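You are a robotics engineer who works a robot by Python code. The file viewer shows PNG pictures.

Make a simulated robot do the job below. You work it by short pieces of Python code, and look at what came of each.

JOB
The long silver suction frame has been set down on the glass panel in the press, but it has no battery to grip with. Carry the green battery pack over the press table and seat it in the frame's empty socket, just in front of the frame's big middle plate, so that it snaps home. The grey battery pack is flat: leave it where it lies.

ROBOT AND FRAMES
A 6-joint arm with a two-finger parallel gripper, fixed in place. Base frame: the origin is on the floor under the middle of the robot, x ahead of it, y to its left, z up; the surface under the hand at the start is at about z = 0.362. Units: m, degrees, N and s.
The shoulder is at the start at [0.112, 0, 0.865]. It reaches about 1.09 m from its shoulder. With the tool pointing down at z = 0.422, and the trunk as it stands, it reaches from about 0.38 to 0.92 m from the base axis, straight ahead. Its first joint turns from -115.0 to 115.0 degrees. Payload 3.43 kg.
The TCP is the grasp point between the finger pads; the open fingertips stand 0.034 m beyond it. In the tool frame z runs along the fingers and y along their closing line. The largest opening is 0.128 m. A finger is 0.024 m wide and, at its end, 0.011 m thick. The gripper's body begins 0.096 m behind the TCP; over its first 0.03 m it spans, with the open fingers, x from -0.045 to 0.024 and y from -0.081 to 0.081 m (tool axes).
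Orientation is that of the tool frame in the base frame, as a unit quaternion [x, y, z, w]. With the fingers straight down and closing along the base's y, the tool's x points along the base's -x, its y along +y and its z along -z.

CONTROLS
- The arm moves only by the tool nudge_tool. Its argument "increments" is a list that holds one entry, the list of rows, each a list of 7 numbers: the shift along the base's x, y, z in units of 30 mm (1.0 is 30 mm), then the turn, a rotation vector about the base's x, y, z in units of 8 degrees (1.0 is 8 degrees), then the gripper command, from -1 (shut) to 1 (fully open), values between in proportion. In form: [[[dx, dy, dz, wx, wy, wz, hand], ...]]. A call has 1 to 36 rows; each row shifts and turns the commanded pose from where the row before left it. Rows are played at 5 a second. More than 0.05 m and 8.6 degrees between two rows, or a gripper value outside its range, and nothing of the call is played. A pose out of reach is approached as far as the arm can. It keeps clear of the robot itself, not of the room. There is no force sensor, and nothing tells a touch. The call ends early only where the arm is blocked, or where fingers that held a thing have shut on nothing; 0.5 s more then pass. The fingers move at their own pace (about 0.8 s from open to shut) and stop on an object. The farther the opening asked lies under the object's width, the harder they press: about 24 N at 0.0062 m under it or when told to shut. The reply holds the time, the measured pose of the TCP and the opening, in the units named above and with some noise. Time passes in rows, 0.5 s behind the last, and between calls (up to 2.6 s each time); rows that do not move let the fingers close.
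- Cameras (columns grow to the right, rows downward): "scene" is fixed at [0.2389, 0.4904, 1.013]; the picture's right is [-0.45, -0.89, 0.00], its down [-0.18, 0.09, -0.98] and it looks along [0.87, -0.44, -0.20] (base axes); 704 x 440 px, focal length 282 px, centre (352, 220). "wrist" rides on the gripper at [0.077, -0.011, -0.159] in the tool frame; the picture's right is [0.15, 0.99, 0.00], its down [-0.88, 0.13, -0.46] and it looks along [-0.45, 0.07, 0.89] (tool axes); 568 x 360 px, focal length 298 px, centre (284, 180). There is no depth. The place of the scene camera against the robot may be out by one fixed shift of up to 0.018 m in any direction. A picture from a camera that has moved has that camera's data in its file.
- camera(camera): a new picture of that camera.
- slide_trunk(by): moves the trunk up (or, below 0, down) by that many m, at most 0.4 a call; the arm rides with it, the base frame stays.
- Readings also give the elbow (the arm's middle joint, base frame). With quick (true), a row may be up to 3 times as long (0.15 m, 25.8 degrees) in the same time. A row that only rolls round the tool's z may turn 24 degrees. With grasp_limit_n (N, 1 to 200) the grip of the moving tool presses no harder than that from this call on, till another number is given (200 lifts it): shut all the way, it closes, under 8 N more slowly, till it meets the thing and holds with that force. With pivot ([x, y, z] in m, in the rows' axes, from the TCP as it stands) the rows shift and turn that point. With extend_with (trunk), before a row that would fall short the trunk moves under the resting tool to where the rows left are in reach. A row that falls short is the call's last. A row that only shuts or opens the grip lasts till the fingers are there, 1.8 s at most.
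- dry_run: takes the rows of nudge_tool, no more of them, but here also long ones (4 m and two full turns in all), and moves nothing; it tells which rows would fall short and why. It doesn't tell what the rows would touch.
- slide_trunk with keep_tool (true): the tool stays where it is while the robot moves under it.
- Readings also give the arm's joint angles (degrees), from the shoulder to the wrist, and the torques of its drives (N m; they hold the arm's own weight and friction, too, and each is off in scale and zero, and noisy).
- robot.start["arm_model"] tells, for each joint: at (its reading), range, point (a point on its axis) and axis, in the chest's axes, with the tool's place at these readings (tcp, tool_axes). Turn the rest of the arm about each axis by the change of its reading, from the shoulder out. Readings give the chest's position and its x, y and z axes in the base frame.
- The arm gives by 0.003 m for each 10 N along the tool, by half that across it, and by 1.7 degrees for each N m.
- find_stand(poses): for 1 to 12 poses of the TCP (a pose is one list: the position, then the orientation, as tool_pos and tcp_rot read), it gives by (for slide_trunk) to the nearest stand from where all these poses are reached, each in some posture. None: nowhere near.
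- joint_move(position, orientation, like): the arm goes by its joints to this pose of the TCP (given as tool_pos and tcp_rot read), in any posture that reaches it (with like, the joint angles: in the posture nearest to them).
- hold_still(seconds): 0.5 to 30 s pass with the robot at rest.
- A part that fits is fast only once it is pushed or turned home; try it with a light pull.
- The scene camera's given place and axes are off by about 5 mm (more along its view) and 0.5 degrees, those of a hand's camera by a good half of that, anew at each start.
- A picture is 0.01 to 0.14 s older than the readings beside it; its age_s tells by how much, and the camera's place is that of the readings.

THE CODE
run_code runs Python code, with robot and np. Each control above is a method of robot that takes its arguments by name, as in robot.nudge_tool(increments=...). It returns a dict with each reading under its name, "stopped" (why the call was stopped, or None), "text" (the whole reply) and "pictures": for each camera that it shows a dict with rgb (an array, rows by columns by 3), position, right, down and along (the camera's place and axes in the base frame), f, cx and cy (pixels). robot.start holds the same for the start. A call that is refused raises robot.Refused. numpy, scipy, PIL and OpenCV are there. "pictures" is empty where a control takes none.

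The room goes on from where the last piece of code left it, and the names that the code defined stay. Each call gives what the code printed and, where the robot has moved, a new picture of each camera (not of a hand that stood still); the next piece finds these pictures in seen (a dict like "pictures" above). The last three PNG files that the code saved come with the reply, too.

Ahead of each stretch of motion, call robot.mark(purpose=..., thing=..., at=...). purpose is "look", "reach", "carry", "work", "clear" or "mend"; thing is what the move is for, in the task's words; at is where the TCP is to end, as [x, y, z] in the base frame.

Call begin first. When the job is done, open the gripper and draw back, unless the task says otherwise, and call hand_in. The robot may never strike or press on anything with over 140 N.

Request:
begin()

```text
The code runs in /workdir/runs/start0.
time: 0.0
tool_pos: [0.5635, -0.0757, 1.0951]
tcp_rot: [0.001, 1.0, 0.0, 0.001]
gripper_width: 0.1279
joint angles: [9.5, -0.3, 0.0, 87.6, 0.0, 92.7, -9.5]
joint torques: [-0.36, -13.92, -0.1, -16.93, -0.02, -0.08, 0.06]
elbow: [0.1521, -0.0046, 1.286]
trunk travel left (down, up): [-0.38, 0.41]
chest position: [0.1127, -0.001, 0.8659]
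chest axes: [[1.0, -0.0002, 0.0], [0.0002, 1.0, 0.0], [0.0, 0.0, 1.0]]
at 0 s; pictures: scene, wrist
```

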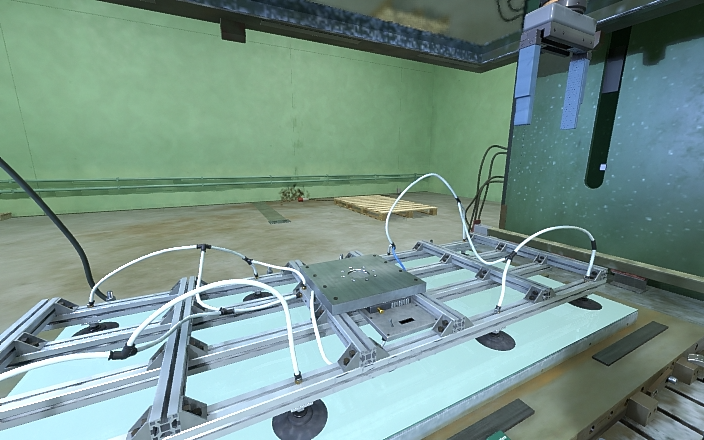

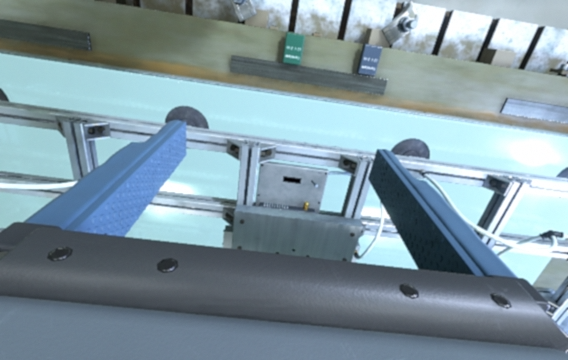

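```python
from PIL import Image
import cv2
st=robot.start
print(st.keys())
for k,p in st['pictures'].items():
    print(k,{a:b for a,b in p.items() if a!='rgb'})
print(st['arm_model'])
def crop(p,box,s,name):
    im=Image.fromarray(np.asarray(p['rgb']).astype(np.uint8)).crop(box)
    im=im.resize((im.width*s,im.height*s),Image.BICUBIC); im.save(name)
W0=st['pictures']['wrist'];S0=st['pictures']['scene']
crop(W0,(220,0,440,110),5,'a.png')
crop(W0,(210,130,400,260),6,'b.png')
crop(S0,(290,230,470,370),6,'c.png')
```

```text
dict_keys(['stopped', 'text', 'time', 'tool_pos', 'tcp_rot', 'gripper_width', 'joint angles', 'joint torques', 'elbow', 'trunk travel left (down, up)', 'chest position', 'chest axes', 'pictures', 'arm_model'])
scene {'position': array([0.2389, 0.4904, 1.013 ]), 'right': array([-0.4536, -0.8912,  0.    ]), 'down': array([-0.1755,  0.0893, -0.9804]), 'along': array([ 0.8737, -0.4447, -0.197 ]), 'f': 281.8, 'cx': 352.0, 'cy': 220.0, 'age_s': 0.109}
wrist {'position': array([ 0.4869, -0.0869,  1.2541]), 'right': array([-0.1454,  0.9894, -0.0014]), 'down': array([0.8817, 0.1303, 0.4536]), 'along': array([ 0.449 ,  0.0647, -0.8912]), 'f': 298.3, 'cx': 284.0, 'cy': 180.0, 'age_s': 0.03}
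{'at': [9.47, -0.25, 0.0, 87.6, 0.0, 92.66, -9.46], 'range': [[-112.0, 112.0], [-18.0, 155.0], [0.0, 0.0], [2.0, 147.0], [-164.0, 164.0], [-115.0, 115.0], [-172.0, 172.0]], 'point': [[0.0, 0.0, -0.0999], [0.0, 0.0, 0.0001], [-0.0006, 0.0001, 0.1261], [0.0386, -0.0065, 0.4203], [0.1692, -0.0282, 0.4675], [0.4506, -0.0752, 0.4808], [0.4506, -0.0752, 0.4108]], 'axis': [[0.0, 0.0, -1.0], [0.1646, 0.9864, 0.0], [0.0, 0.0, 0.0], [0.1646, 0.9864, 0.0], [0.9853, -0.1644, 0.0464], [0.1646, 0.9864, 0.0], [-0.0001, 0.0, -1.0]], 'slides': [False, False, False, False, False, False, False], 'tcp': [0.4506, -0.0752, 0.2298], 'tool_axes': [[-1.0, 0.0002, 0.0001], [0.0002, 1.0, 0.0], [-0.0001, 0.0, -1.0]]}
at 0 s; pictures: a.png, b.png, c.png
```

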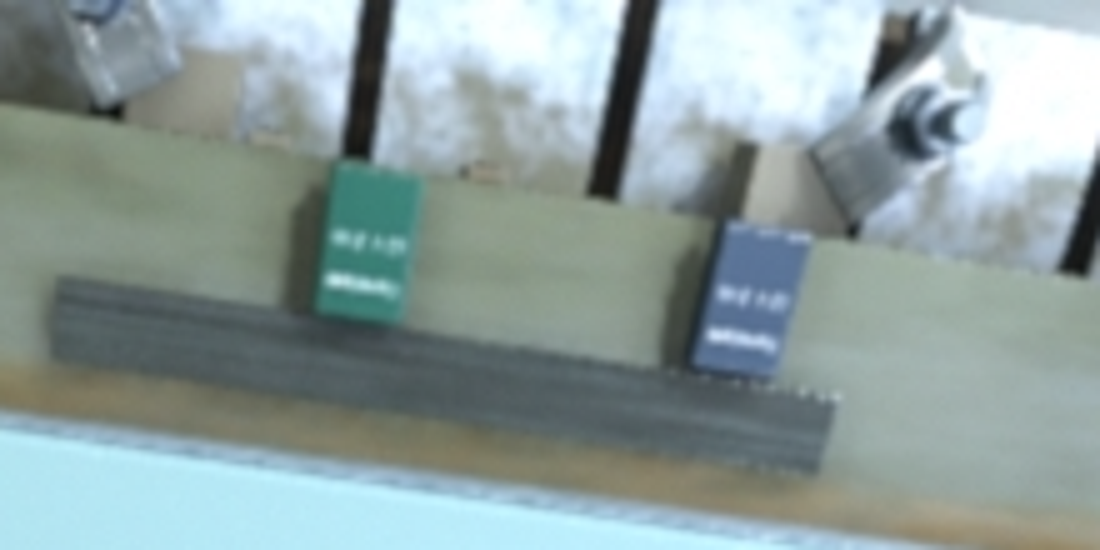

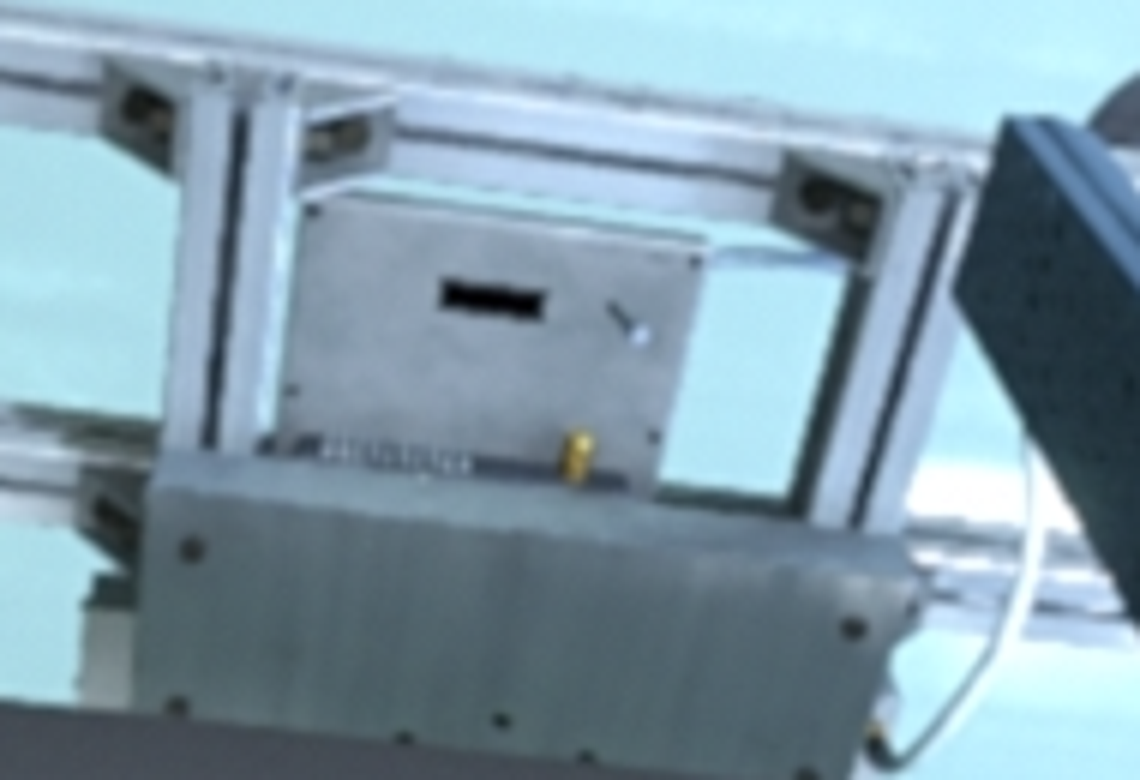

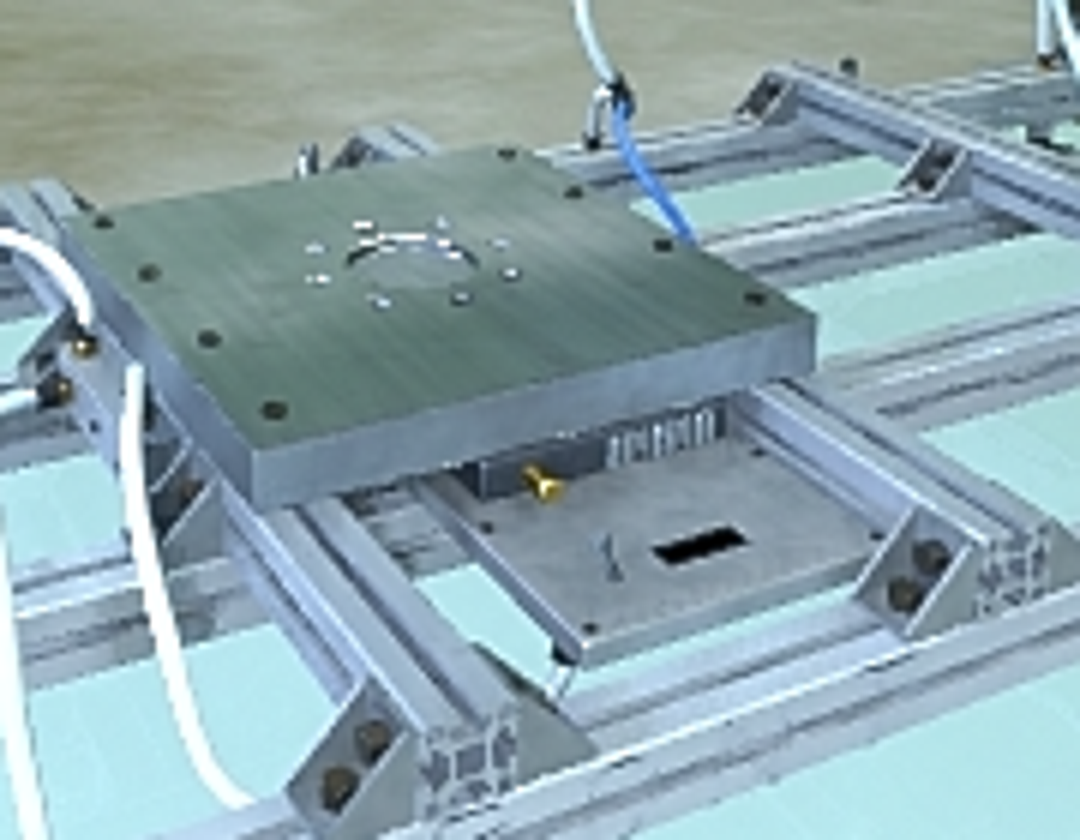

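```python
def ray(p,u,v):
    d=p['along']+p['right']*(u-p['cx'])/p['f']+p['down']*(v-p['cy'])/p['f']
    return np.array(p['position']),d/np.linalg.norm(d)
def tri(*obs):
    A=np.zeros((3,3));b=np.zeros(3);rs=[]
    for p,u,v in obs:
        o,d=ray(p,u,v);M=np.eye(3)-np.outer(d,d);A+=M;b+=M@o;rs.append((o,M))
    x=np.linalg.solve(A,b)
    return x.round(4),[round(float(np.linalg.norm(M@(x-o))),4) for o,M in rs]
def onz(p,u,v,z):
    o,d=ray(p,u,v);return (o+d*(z-o[2])/d[2]).round(4)
def proj(p,x):
    d=np.array(x)-p['position'];z=d@p['along']
    return np.array([p['cx']+p['f']*(d@p['right'])/z,p['cy']+p['f']*(d@p['down'])/z])
w=lambda x,y:(W0,210+x/6,130+y/6); s=lambda x,y:(S0,290+x/6,230+y/6)
print('slot',tri(w(492,300),s(700,546)))
print('slot corners',tri(w(443,281),s(748,541)),tri(w(546,291),s(670,567)),tri(w(541,320),s(652,549)),tri(w(440,308),s(730,526)))
print('plate screws',tri(w(694,262),s(590,628)),tri(w(313,211),s(877,536)),tri(w(654,436),s(487,526)),tri(w(292,390),s(758,452)))
print('big plate',tri(w(853,627),s(274,410)),tri(w(192,549),s(756,298)))
print('brass',tri(w(580,440),s(550,490)))
crop(S0,(430,350,704,440),4,'a.png')
crop(W0,(270,20,320,75),18,'b.png')
crop(W0,(345,30,395,85),18,'c.png')
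```

```text
slot (array([ 0.8478, -0.0104,  0.5444]), [0.0068, 0.0068])
slot corners (array([ 0.8405, -0.034 ,  0.5452]), [0.006, 0.006]) (array([0.8408, 0.013 , 0.543 ]), [0.007, 0.007]) (array([0.8548, 0.0133, 0.5449]), [0.0074, 0.0074]) (array([ 0.8535, -0.0333,  0.5466]), [0.0062, 0.0062])
plate screws (array([0.8177, 0.0758, 0.5419]), [0.0072, 0.0072]) (array([ 0.8146, -0.0951,  0.5457]), [0.0056, 0.0056]) (array([0.908 , 0.0764, 0.5453]), [0.0086, 0.0086]) (array([ 0.9045, -0.0939,  0.5483]), [0.0066, 0.0066])
big plate (array([0.9577, 0.172 , 0.6076]), [0.0095, 0.0095]) (array([ 0.9514, -0.1273,  0.6143]), [0.0066, 0.0066])
brass (array([0.9072, 0.04  , 0.5572]), [0.0077, 0.0077])
at 0 s; pictures: a.png, b.png, c.png
```

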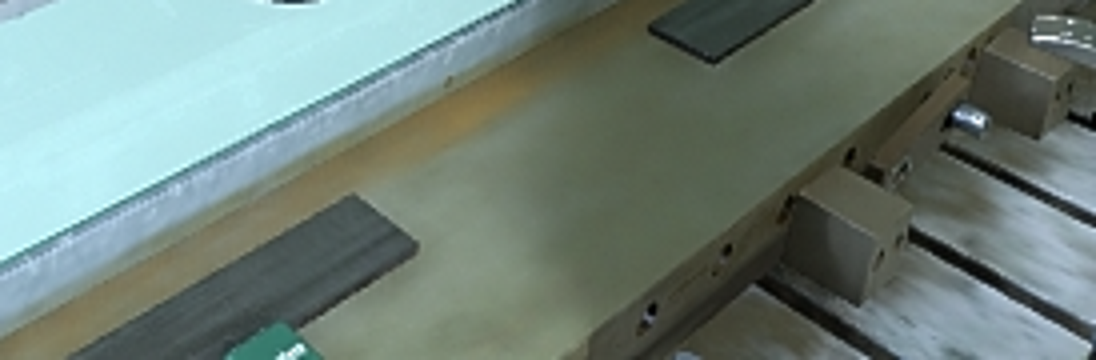

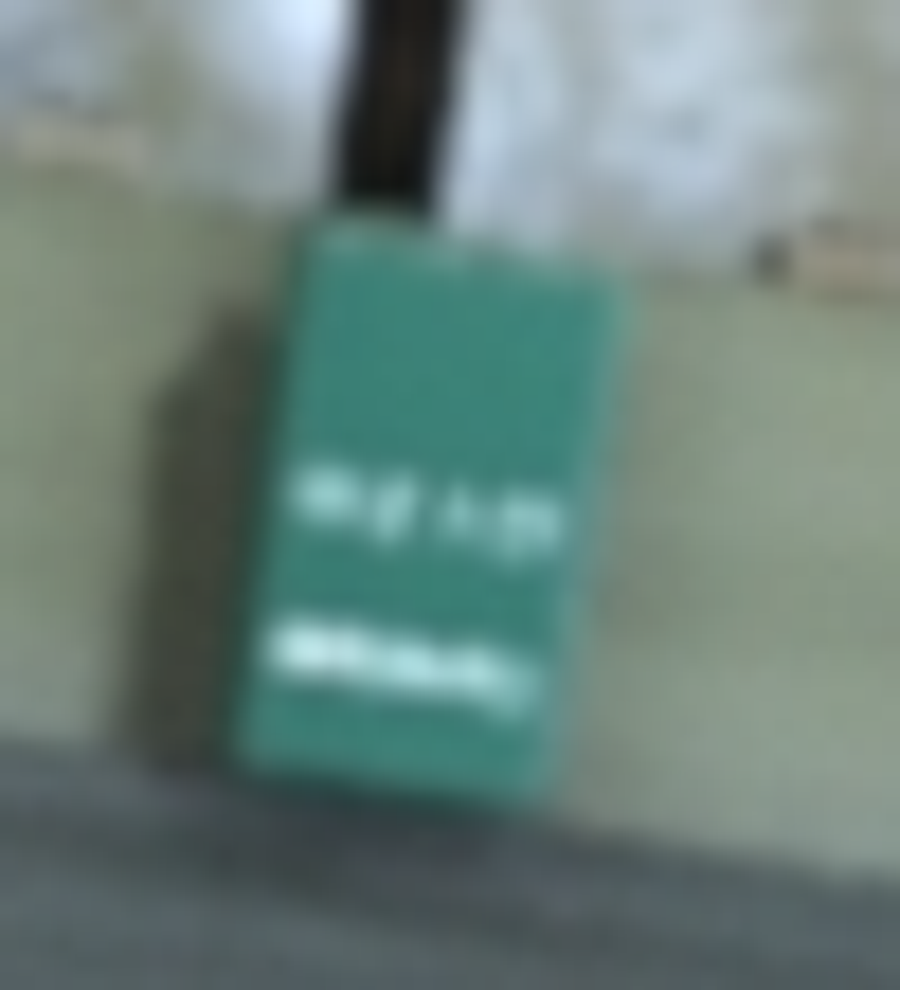

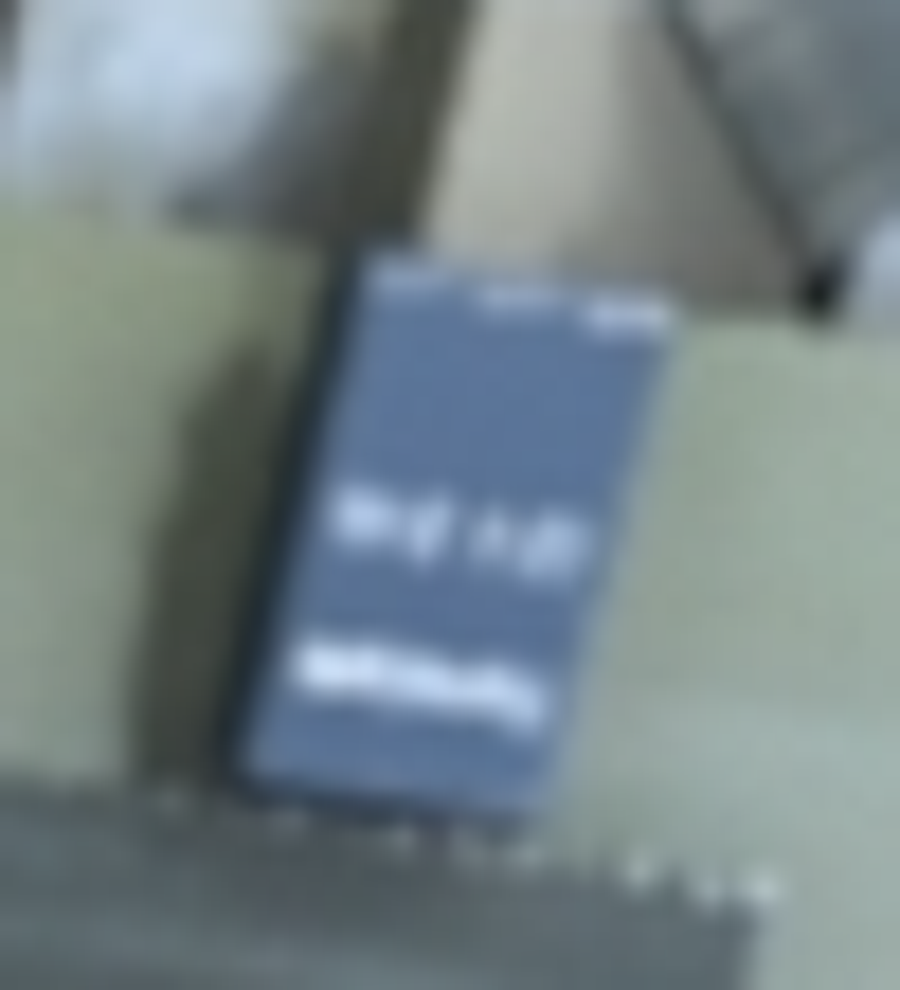

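```python
g=lambda x,y:(W0,270+x/18,20+y/18); s2=lambda x,y:(S0,430+x/4,350+y/4)
print(tri(g(232,772),s2(283,322)),tri(g(550,808),s2(228,350)))
print('strip',tri((W0,220+58/5,277/5),s2(418,243)),tri((W0,220+51/5,358/5),s2(356,195)))
for z in (0.362,0.38,0.40,0.42):
    print(z,[onz(*g(*c),z) for c in [(232,772),(550,808),(635,275),(305,215)]])
gr=lambda x,y:(W0,345+x/18,30+y/18)
print([onz(*gr(*c),0.40) for c in [(245,780),(545,822),(680,300),(360,245)]])
crop(S0,(470,410,530,440),16,'a.png')
Image.fromarray(S0['rgb']).resize((1408,880),Image.BICUBIC).save('b.png')
Image.fromarray(W0['rgb']).resize((1420,900),Image.BICUBIC).save('c.png')
```

```text
(array([ 0.5727, -0.0778,  0.3917]), [0.0027, 0.0027]) (array([ 0.5715, -0.0294,  0.3971]), [0.004, 0.004])
strip (array([ 0.5755, -0.2181,  0.3798]), [0.0029, 0.0029]) (array([ 0.6178, -0.2191,  0.3798]), [0.0029, 0.0029])
0.362 [array([ 0.5732, -0.0787,  0.362 ]), array([ 0.5711, -0.0289,  0.362 ]), array([ 0.4956, -0.0291,  0.362 ]), array([ 0.4949, -0.0791,  0.362 ])]
0.38 [array([ 0.5714, -0.0788,  0.38  ]), array([ 0.5694, -0.0301,  0.38  ]), array([ 0.4954, -0.0302,  0.38  ]), array([ 0.4947, -0.0792,  0.38  ])]
0.4 [array([ 0.5695, -0.079 ,  0.4   ]), array([ 0.5676, -0.0314,  0.4   ]), array([ 0.4953, -0.0315,  0.4   ]), array([ 0.4945, -0.0794,  0.4   ])]
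0.42 [array([ 0.5676, -0.0792,  0.42  ]), array([ 0.5657, -0.0327,  0.42  ]), array([ 0.4951, -0.0328,  0.42  ]), array([ 0.4943, -0.0796,  0.42  ])]
[array([0.5658, 0.1284, 0.4   ]), array([0.5651, 0.1749, 0.4   ]), array([0.4922, 0.1738, 0.4   ]), array([0.4919, 0.1259, 0.4   ])]
at 0 s; pictures: a.png, b.png, c.png
```

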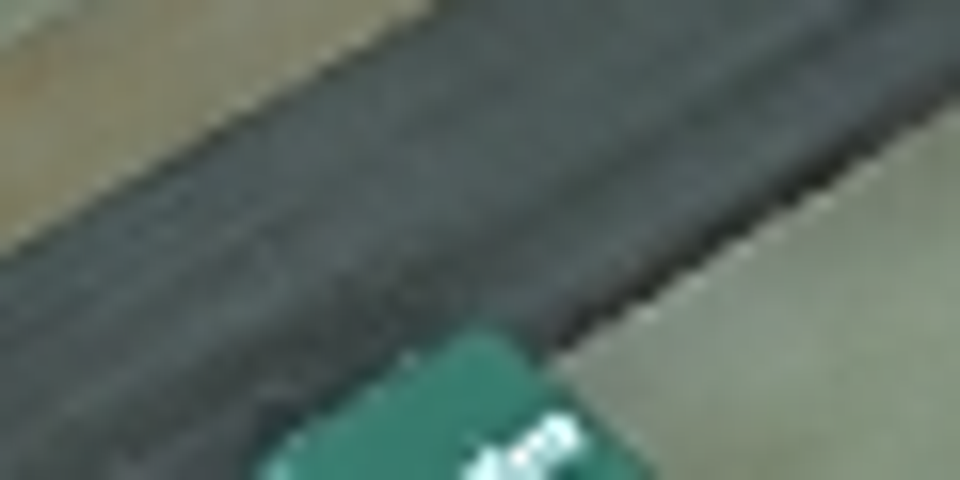

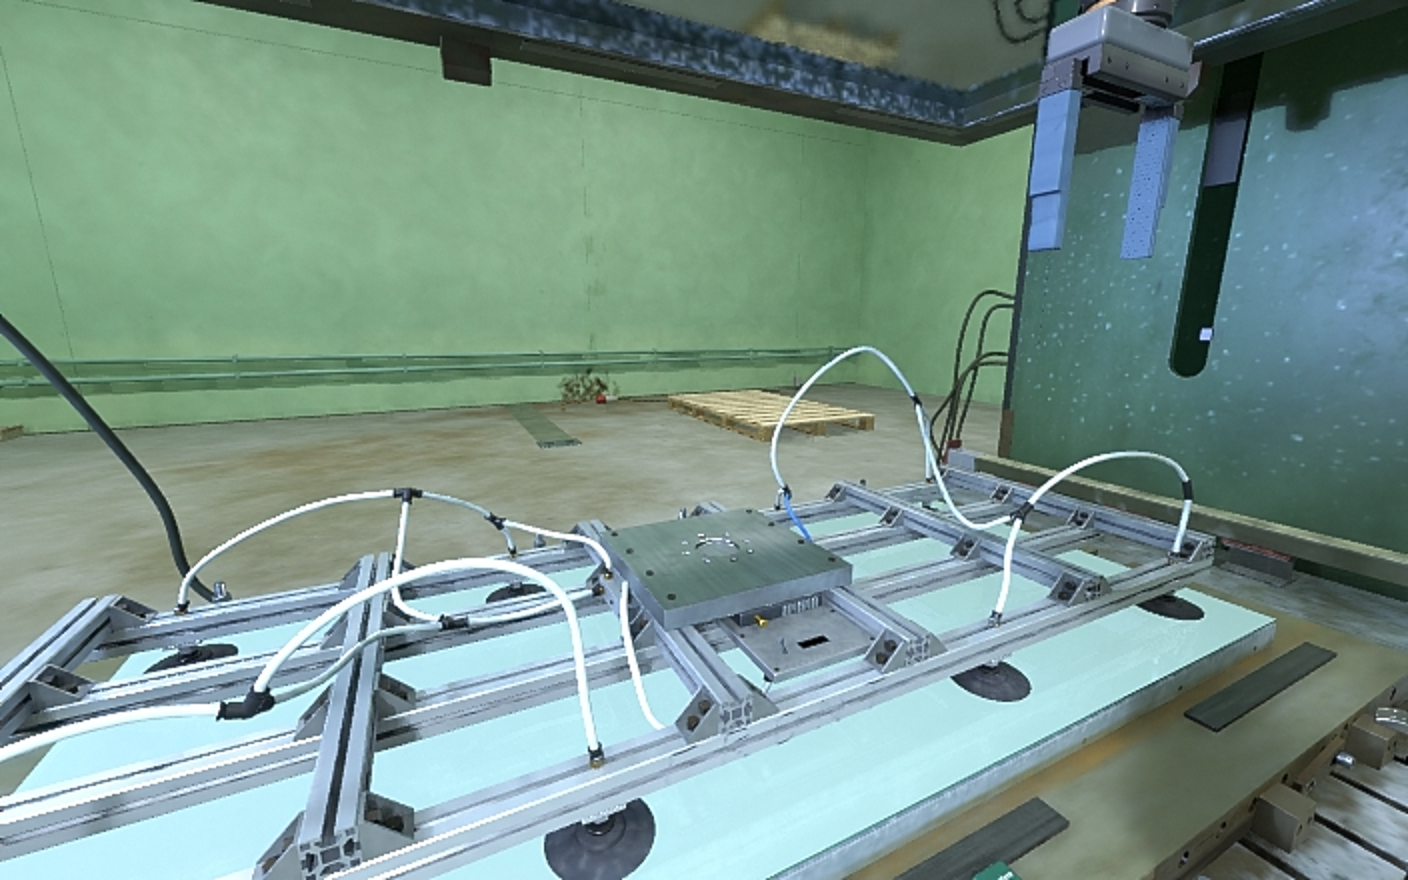

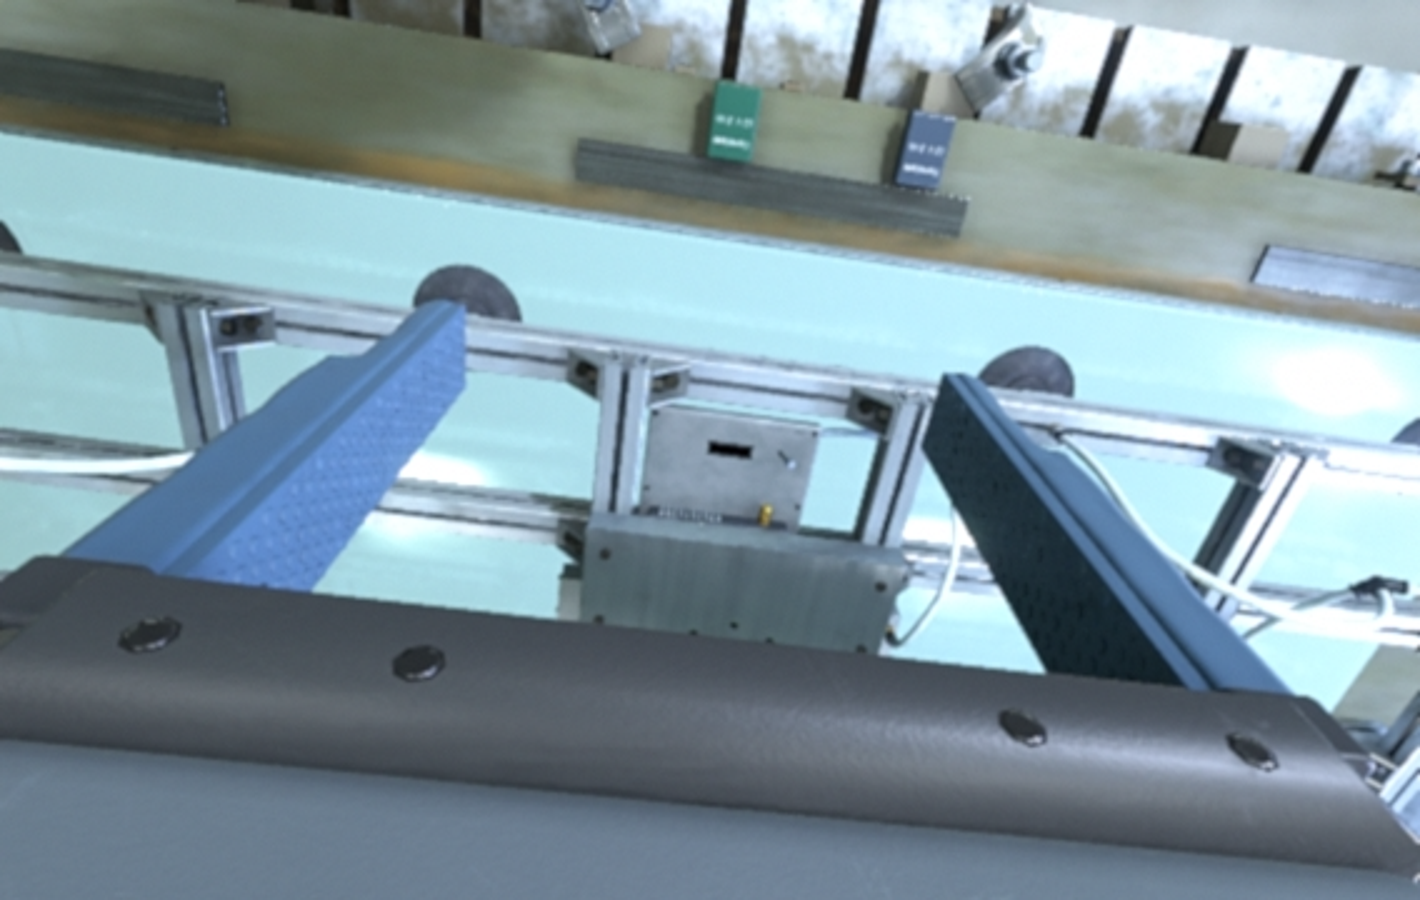

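```python
from scipy.spatial.transform import Rotation as R
last=dict(st)
RD=R.from_quat([0,1,0,0])
def ease(n):
    t=np.arange(n+1)/n
    v=np.minimum(1,np.minimum(t[:-1]+.5/n,1-t[:-1]-.5/n)/0.25)
    return np.concatenate([[0],np.cumsum(v)/v.sum()])
def rows_to(p0,r0,p1,r1,g0,g1=None,n=None,v=0.035,w=6):
    g1=g0 if g1 is None else g1
    d=np.array(p1)-np.array(p0); rv=(r1*r0.inv()).as_rotvec(degrees=True)
    if n is None: n=int(max(2,np.ceil(max(np.linalg.norm(d)/v,np.linalg.norm(rv)/w)/0.75)))
    e=ease(n)
    return [[*map(float,d*(e[i+1]-e[i])/0.03),*map(float,rv*(e[i+1]-e[i])/8),float(g0+(g1-g0)*e[i+1])] for i in range(n)]
def cur(): return np.array(last['tool_pos']),R.from_quat(last['tcp_rot'])
def play(rows,**k):
    global last
    last=robot.nudge_tool(increments=[rows],**k); print(last['text']); return last
tgt=[0.49,-0.055,0.56]
robot.mark(purpose='reach',thing='green battery pack',at=tgt)
r=play(rows_to(*cur(),tgt,RD,1.0,v=0.042))
print(r['pictures'].keys())
```

```text
time: 4.0
tool_pos: [0.4903, -0.0563, 0.5599]
tcp_rot: [0.001, 1.0, 0.0, 0.001]
gripper_width: 0.1279
joint angles: [8.3, 29.6, 0.0, 136.8, 0.0, 13.6, -8.2]
joint torques: [-0.57, -20.95, -0.21, -5.53, -0.08, -0.15, 0.11]
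elbow: [0.3531, -0.0346, 1.2108]
joints allow a turn about the tool's z of: [180.0, -160.0]
trunk travel left (down, up): [-0.38, 0.41]
chest position: [0.1127, -0.001, 0.8659]
chest axes: [[1.0, 0.0, -0.0001], [0.0, 1.0, 0.0], [0.0001, 0.0, 1.0]]
dict_keys([])
at 4 s; pictures: scene, wrist
```

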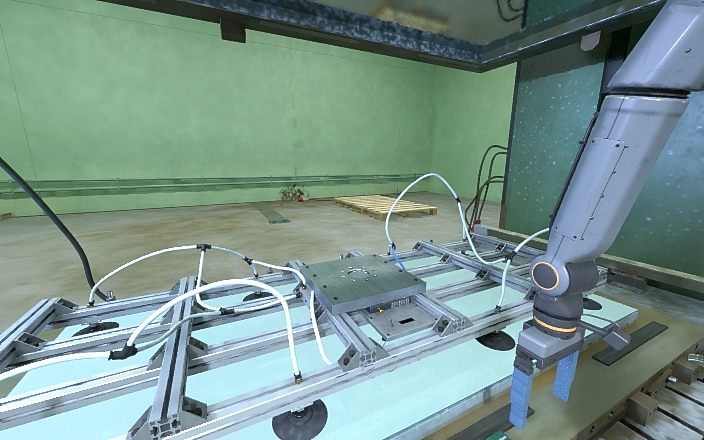

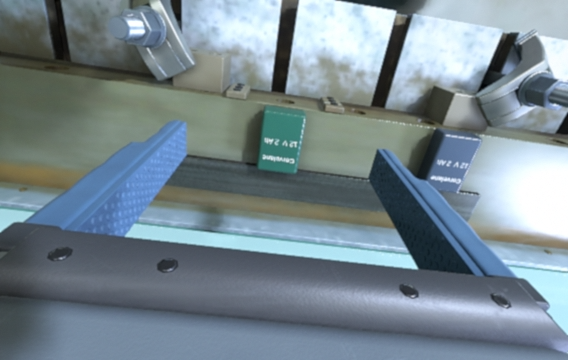

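```python
def avg(cam,n=8):
    ps=[robot.camera(camera=cam)['pictures'][cam] for i in range(n)]
    p=dict(ps[-1]); p['rgb']=np.mean([q['rgb'].astype(float) for q in ps],0).round().astype(np.uint8)
    for k in ('position','right','down','along'): p[k]=np.mean([q[k] for q in ps],0)
    return p
W1=avg('wrist');S1=avg('scene')
print({a:b for a,b in W1.items() if a!='rgb'})
crop(W1,(240,92,325,182),11,'a.png')
crop(W1,(405,112,490,202),11,'b.png')
crop(S1,(470,290,650,440),6,'c.png')
```

```text
{'position': array([ 0.4134, -0.065 ,  0.7189]), 'right': array([-1.449e-01,  9.894e-01,  3.000e-04]), 'down': array([0.8805, 0.1288, 0.4562]), 'along': array([ 0.4513,  0.0663, -0.89  ]), 'f': 298.3, 'cx': 284.0, 'cy': 180.0, 'age_s': 0.044}
at 4 s; pictures: a.png, b.png, c.png
```

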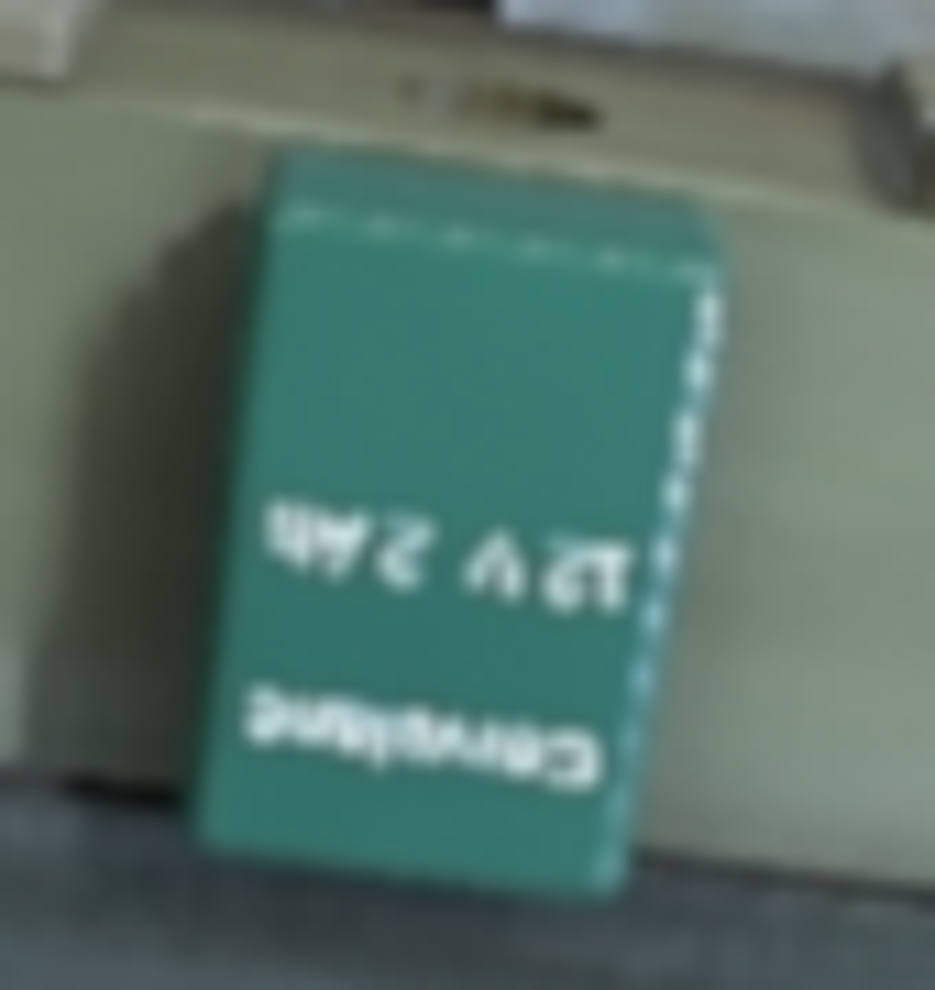

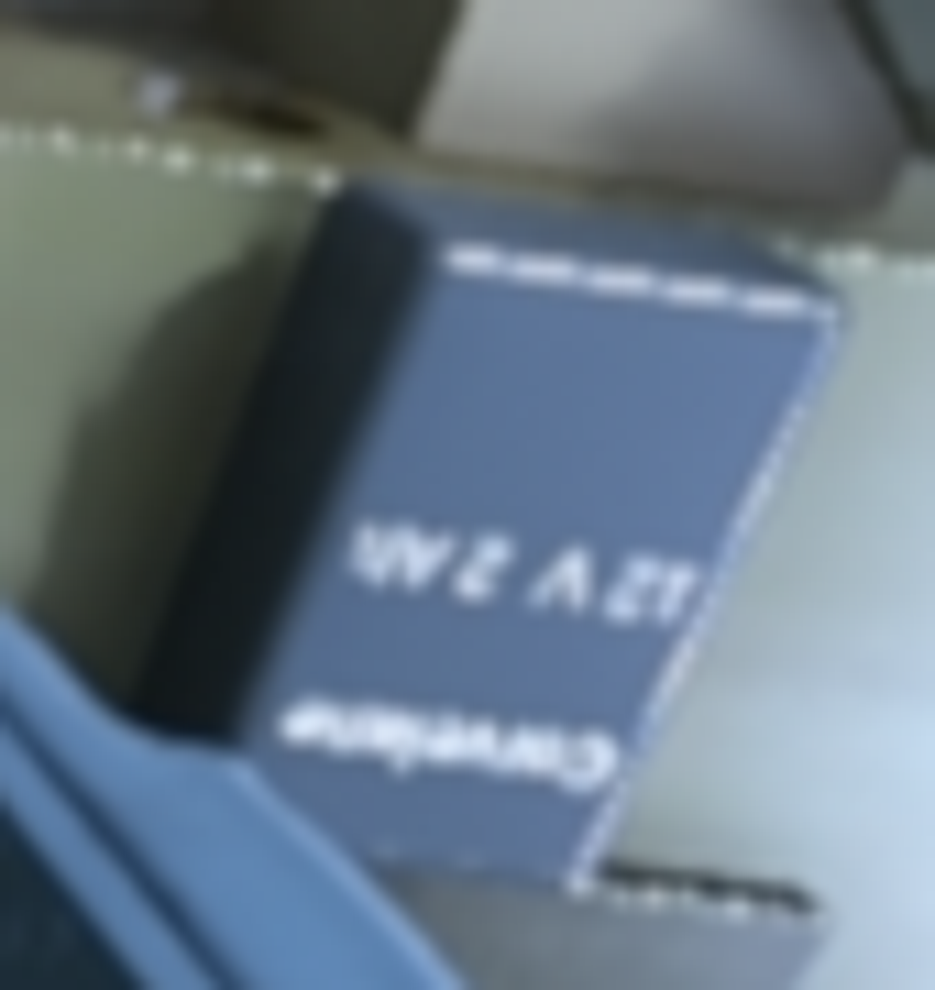

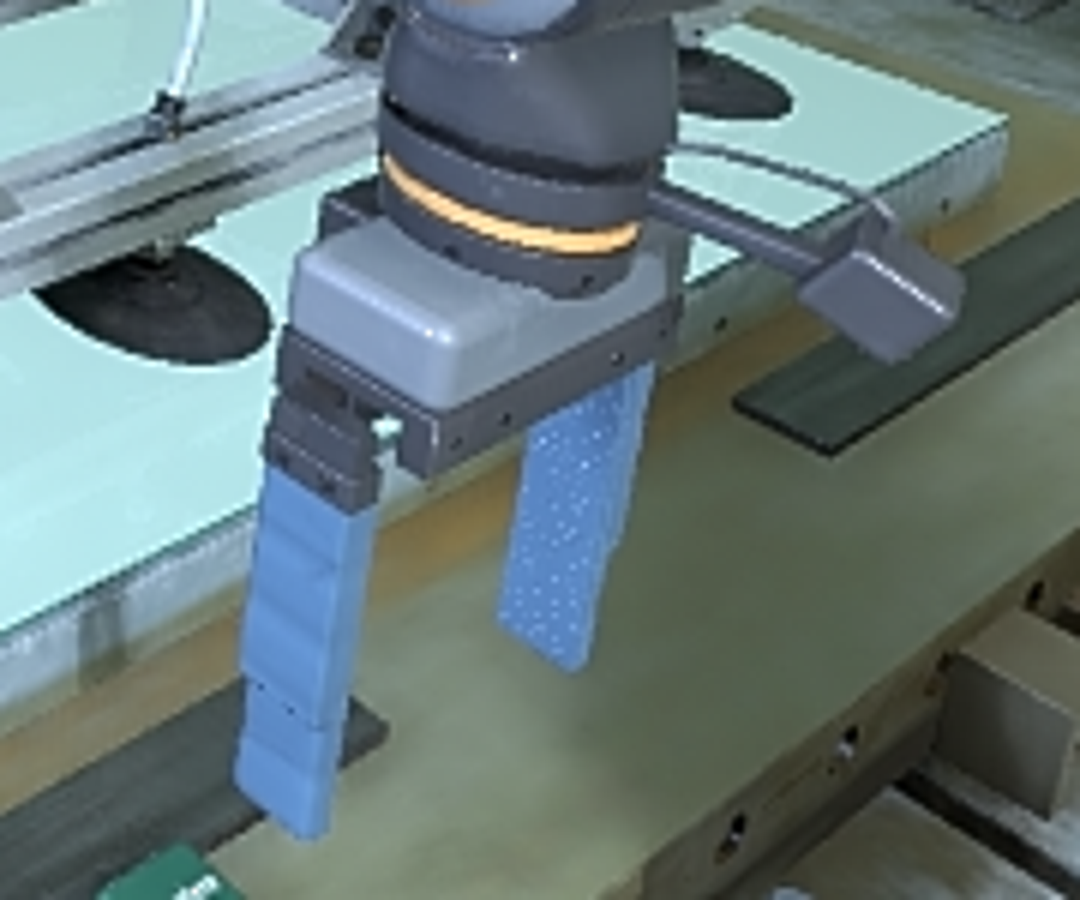

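```python
g1=lambda x,y:(W1,240+x/11,92+y/11); gr1=lambda x,y:(W1,405+x/11,112+y/11)
print('green top', tri(g(232,772),g1(192,850)),tri(g(550,808),g1(622,903)),tri(g(635,275),g1(728,272)),tri(g(305,215),g1(270,208)))
print('text',tri(g(405,665),g1(422,738)),tri(g(428,512),g1(452,555)))
print('grey top',tri(gr(545,822),gr1(585,890)),tri(gr(680,300),gr1(845,305)),tri(gr(360,245),gr1(430,250)))
print('text',tri(gr(420,682),gr1(450,742)),tri(gr(460,532),gr1(525,572)))
for z in (0.39,0.395,0.40):
    print(z,[onz(*g1(*c),z) for c in [(192,850),(622,903),(728,272),(270,208)]], [onz(*gr1(*c),z) for c in [(585,890),(845,305),(430,250),(235,735)]])
for z in (0.362,0.37,0.375,0.38):
    print(z,[onz(*g1(*c),z) for c in [(280,140),(710,198)]],[onz(*gr1(*c),z) for c in [(345,180),(130,710),(735,230)]])
crop(W1,(150,60,500,240),4,'a.png')
```

```text
green top (array([ 0.5708, -0.0768,  0.3885]), [0.0022, 0.0022]) (array([ 0.5678, -0.029 ,  0.3949]), [0.002, 0.002]) (array([ 0.495 , -0.0303,  0.4028]), [0.0014, 0.0014]) (array([ 0.4949, -0.0767,  0.4013]), [0.0028, 0.0028])
text (array([ 0.5516, -0.0536,  0.3942]), [0.0021, 0.0021]) (array([ 0.5305, -0.0534,  0.3945]), [0.0022, 0.0022])
grey top (array([0.5651, 0.1772, 0.3938]), [0.0007, 0.0007]) (array([0.4929, 0.1745, 0.3963]), [0.0008, 0.0008]) (array([0.492 , 0.1247, 0.4041]), [0.0002, 0.0002])
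text (array([0.548 , 0.152 , 0.3974]), [0.0009, 0.0009]) (array([0.5269, 0.1518, 0.3981]), [0.0006, 0.0006])
0.39 [array([ 0.5703, -0.0746,  0.39  ]), array([ 0.5699, -0.0265,  0.39  ]), array([ 0.498 , -0.0275,  0.39  ]), array([ 0.4982, -0.0743,  0.39  ])] [array([0.5664, 0.1806, 0.39  ]), array([0.4951, 0.1787, 0.39  ]), array([0.4957, 0.1331, 0.39  ]), array([0.5531, 0.1334, 0.39  ])]
0.395 [array([ 0.568 , -0.0744,  0.395 ]), array([ 0.5675, -0.027 ,  0.395 ]), array([ 0.4967, -0.0281,  0.395 ]), array([ 0.4969, -0.0741,  0.395 ])] [array([0.5641, 0.1768, 0.395 ]), array([0.4939, 0.175 , 0.395 ]), array([0.4944, 0.1301, 0.395 ]), array([0.5509, 0.1304, 0.395 ])]
0.4 [array([ 0.5656, -0.0743,  0.4   ]), array([ 0.5651, -0.0276,  0.4   ]), array([ 0.4954, -0.0286,  0.4   ]), array([ 0.4957, -0.074 ,  0.4   ])] [array([0.5618, 0.1731, 0.4   ]), array([0.4926, 0.1713, 0.4   ]), array([0.4932, 0.1271, 0.4   ]), array([0.5488, 0.1274, 0.4   ])]
0.362 [array([ 0.498 , -0.0748,  0.362 ]), array([ 0.4974, -0.0277,  0.362 ])] [array([0.4962, 0.1374, 0.362 ]), array([0.5635, 0.1365, 0.362 ]), array([0.4954, 0.1832, 0.362 ])]
0.37 [array([ 0.4961, -0.0746,  0.37  ]), array([ 0.4955, -0.0285,  0.37  ])] [array([0.4944, 0.1328, 0.37  ]), array([0.5602, 0.132 , 0.37  ]), array([0.4936, 0.1776, 0.37  ])]
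0.375 [array([ 0.4949, -0.0745,  0.375 ]), array([ 0.4944, -0.0291,  0.375 ])] [array([0.4932, 0.13  , 0.375 ]), array([0.5581, 0.1291, 0.375 ]), array([0.4924, 0.1742, 0.375 ])]
0.38 [array([ 0.4937, -0.0743,  0.38  ]), array([ 0.4932, -0.0296,  0.38  ])] [array([0.4921, 0.1272, 0.38  ]), array([0.556 , 0.1263, 0.38  ]), array([0.4913, 0.1707, 0.38  ])]
at 4 s; pictures: a.png
```

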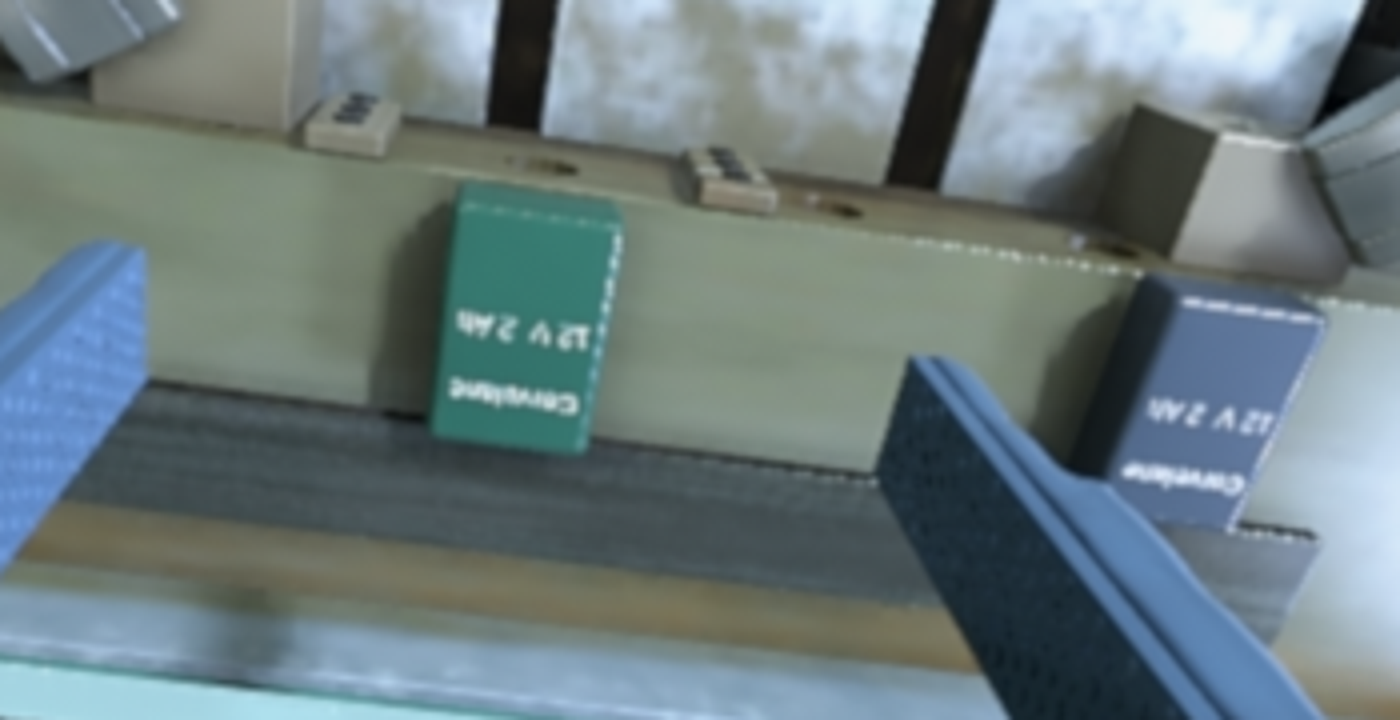

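```python
S1=avg('scene',20);W1=avg('wrist',20)
rs=[robot.camera(camera='wrist') for i in range(20)]
print(rs[0]['text'])
tp=np.mean([r['tool_pos'] for r in rs],0);tq=np.mean([r['tcp_rot'] for r in rs],0);print(tp,tq,np.std([r['tool_pos'] for r in rs],0),np.std([r['pictures']['wrist']['along'] for r in rs],0))
print({a:b for a,b in W1.items() if a!='rgb'})
def rect(p,z,x0,x1,y0,y1,res):
    xs=np.arange(x1,x0,-res);ys=np.arange(y1,y0,-res)
    X,Y=np.meshgrid(xs,ys,indexing='ij');D=np.stack([X,Y,np.full_like(X,z)],-1)-p['position']
    zz=D@p['along'];u=p['cx']+p['f']*(D@p['right'])/zz-.5;v=p['cy']+p['f']*(D@p['down'])/zz-.5
    return cv2.remap(np.asarray(p['rgb']),u.astype(np.float32),v.astype(np.float32),cv2.INTER_CUBIC)
a=rect(W0,0.54,0.78,0.94,-0.11,0.09,0.0003);b=rect(S1,0.54,0.78,0.94,-0.11,0.09,0.0003)
Image.fromarray(np.hstack([a,b])).save('a.png')
crop(S1,(365,295,445,350),14,'b.png')
print(W0['rgb'][174:187,281:304,1])
print(S1['rgb'][315:327,396:418,1])
```

```text
taken
Traceback (most recent call last):
  File "code7", line 4, in <module>
    tp=np.mean([r['tool_pos'] for r in rs],0);tq=np.mean([r['tcp_rot'] for r in rs],0);print(tp,tq,np.std([r['tool_pos'] for r in rs],0),np.std([r['pictures']['wrist']['along'] for r in rs],0))
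                ~^^^^^^^^^^^^
KeyError: 'tool_pos'
at 4 s; pictures: none, as the robot has not moved
```

```python
print(rs[0].keys(),np.std([r['pictures']['wrist']['along'] for r in rs],0),np.std([r['pictures']['wrist']['position'] for r in rs],0))
print({a:b for a,b in W1.items() if a!='rgb'})
def rect(p,z,x0,x1,y0,y1,res):
    xs=np.arange(x1,x0,-res);ys=np.arange(y1,y0,-res)
    X,Y=np.meshgrid(xs,ys,indexing='ij');D=np.stack([X,Y,np.full_like(X,z)],-1)-p['position']
    zz=D@p['along'];u=p['cx']+p['f']*(D@p['right'])/zz-.5;v=p['cy']+p['f']*(D@p['down'])/zz-.5
    return cv2.remap(np.asarray(p['rgb']),u.astype(np.float32),v.astype(np.float32),cv2.INTER_CUBIC)
a=rect(W0,0.54,0.78,0.94,-0.11,0.09,0.0003);b=rect(S1,0.54,0.78,0.94,-0.11,0.09,0.0003)
Image.fromarray(np.hstack([a,b])).save('a.png')
crop(S1,(365,295,445,350),14,'b.png')
np.set_printoptions(linewidth=200,suppress=True)
print(W0['rgb'][174:187,281:304,1])
print(S1['rgb'][315:327,396:418,1])
```

```text
dict_keys(['stopped', 'text', 'taken', 'pictures']) [5.55111512e-17 1.38777878e-17 2.22044605e-16] [1.11022302e-16 2.77555756e-17 2.22044605e-16]
{'position': array([ 0.4134, -0.065 ,  0.7189]), 'right': array([-1.449e-01,  9.894e-01,  3.000e-04]), 'down': array([0.8805, 0.1288, 0.4562]), 'along': array([ 0.4513,  0.0663, -0.89  ]), 'f': 298.3, 'cx': 284.0, 'cy': 180.0, 'age_s': 0.044}
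[[159 161 163 166 167 165 162 161 161 161 158 155 155 155 156 156 156 153 154 152 151 155 154]
 [161 160 153 153 154 153 158 160 159 161 161 158 156 157 158 156 156 156 156 152 152 154 153]
 [164 156 124 105 104 113 130 140 144 149 149 147 148 151 154 157 158 159 159 157 155 156 153]
 [165 156 105  53  43  53  74  86  89  93  97 100 102 109 127 138 143 148 150 149 150 154 153]
 [166 156 100  33   6   9  19  24  25  28  31  39  43  53  72  83  88  92  96 107 129 150 154]
 [164 149  92  27   0   0   0   0   0   0   1   4   5   9  18  23  25  27  37  78 127 152 155]
 [163 144  89  38  25  24  18   8   5   4   1   0   0   0   0   1   0   1  24  86 140 158 157]
 [161 145 113  97  90  85  73  54  45  41  34  26  27  22  16   7   5   5  32  96 150 159 157]
 [162 159 155 151 146 140 128 112 104 104  98  92  90  85  65  45  42  40  49 100 149 157 153]
 [160 161 161 163 162 161 160 156 154 154 151 147 146 138 121 105 103 101  99 116 145 151 148]
 [156 154 156 157 160 164 165 165 164 164 164 163 164 160 155 150 150 150 147 145 148 147 145]
 [153 152 154 156 158 162 165 164 164 163 160 161 160 160 160 159 159 157 155 153 149 148 146]
 [156 156 156 155 156 159 162 163 163 163 161 161 161 159 160 158 156 154 153 151 150 151 150]]
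[[152 156 157 153 149 146 143 143 143 145 151 152 151 149 155 158 157 157 157 152 152 152]
 [156 155 155 151 149 150 151 151 151 151 151 150 150 152 157 161 160 157 156 154 153 150]
 [155 158 158 154 154 155 155 156 157 158 161 165 173 184 167 137 179 165 158 157 158 156]
 [152 155 158 155 154 155 154 155 158 170 181 135 112  42  31  24  82 191 169 161 157 158]
 [149 150 155 156 157 160 171 183 134 111  42  22  17   0   0   0   2  48 159 165 160 157]
 [144 149 162 177 161 137  75  38  22  16   0   0   0   0   0  17  20  34  92 136 158 153]
 [142 147 115  37  27  23   4   0   0   0   0   0  16  29  40 113 136 181 170 162 157 157]
 [137 146 164  69  15   0   0   0   3  23  37  40 110 158 176 167 156 153 154 158 156 151]
 [146 151 158 172 109  27  20  37  73 136 184 178 164 153 154 153 155 159 159 160 159 157]
 [144 147 151 158 169 127 132 180 170 160 156 153 155 151 150 149 152 152 158 162 162 156]
 [143 144 143 143 149 155 155 152 148 148 148 150 150 150 151 154 155 155 153 161 166 155]
 [146 146 145 144 141 144 146 145 143 143 144 147 148 149 153 150 154 158 153 159 163 157]]
at 4 s; pictures: a.png, b.png
```

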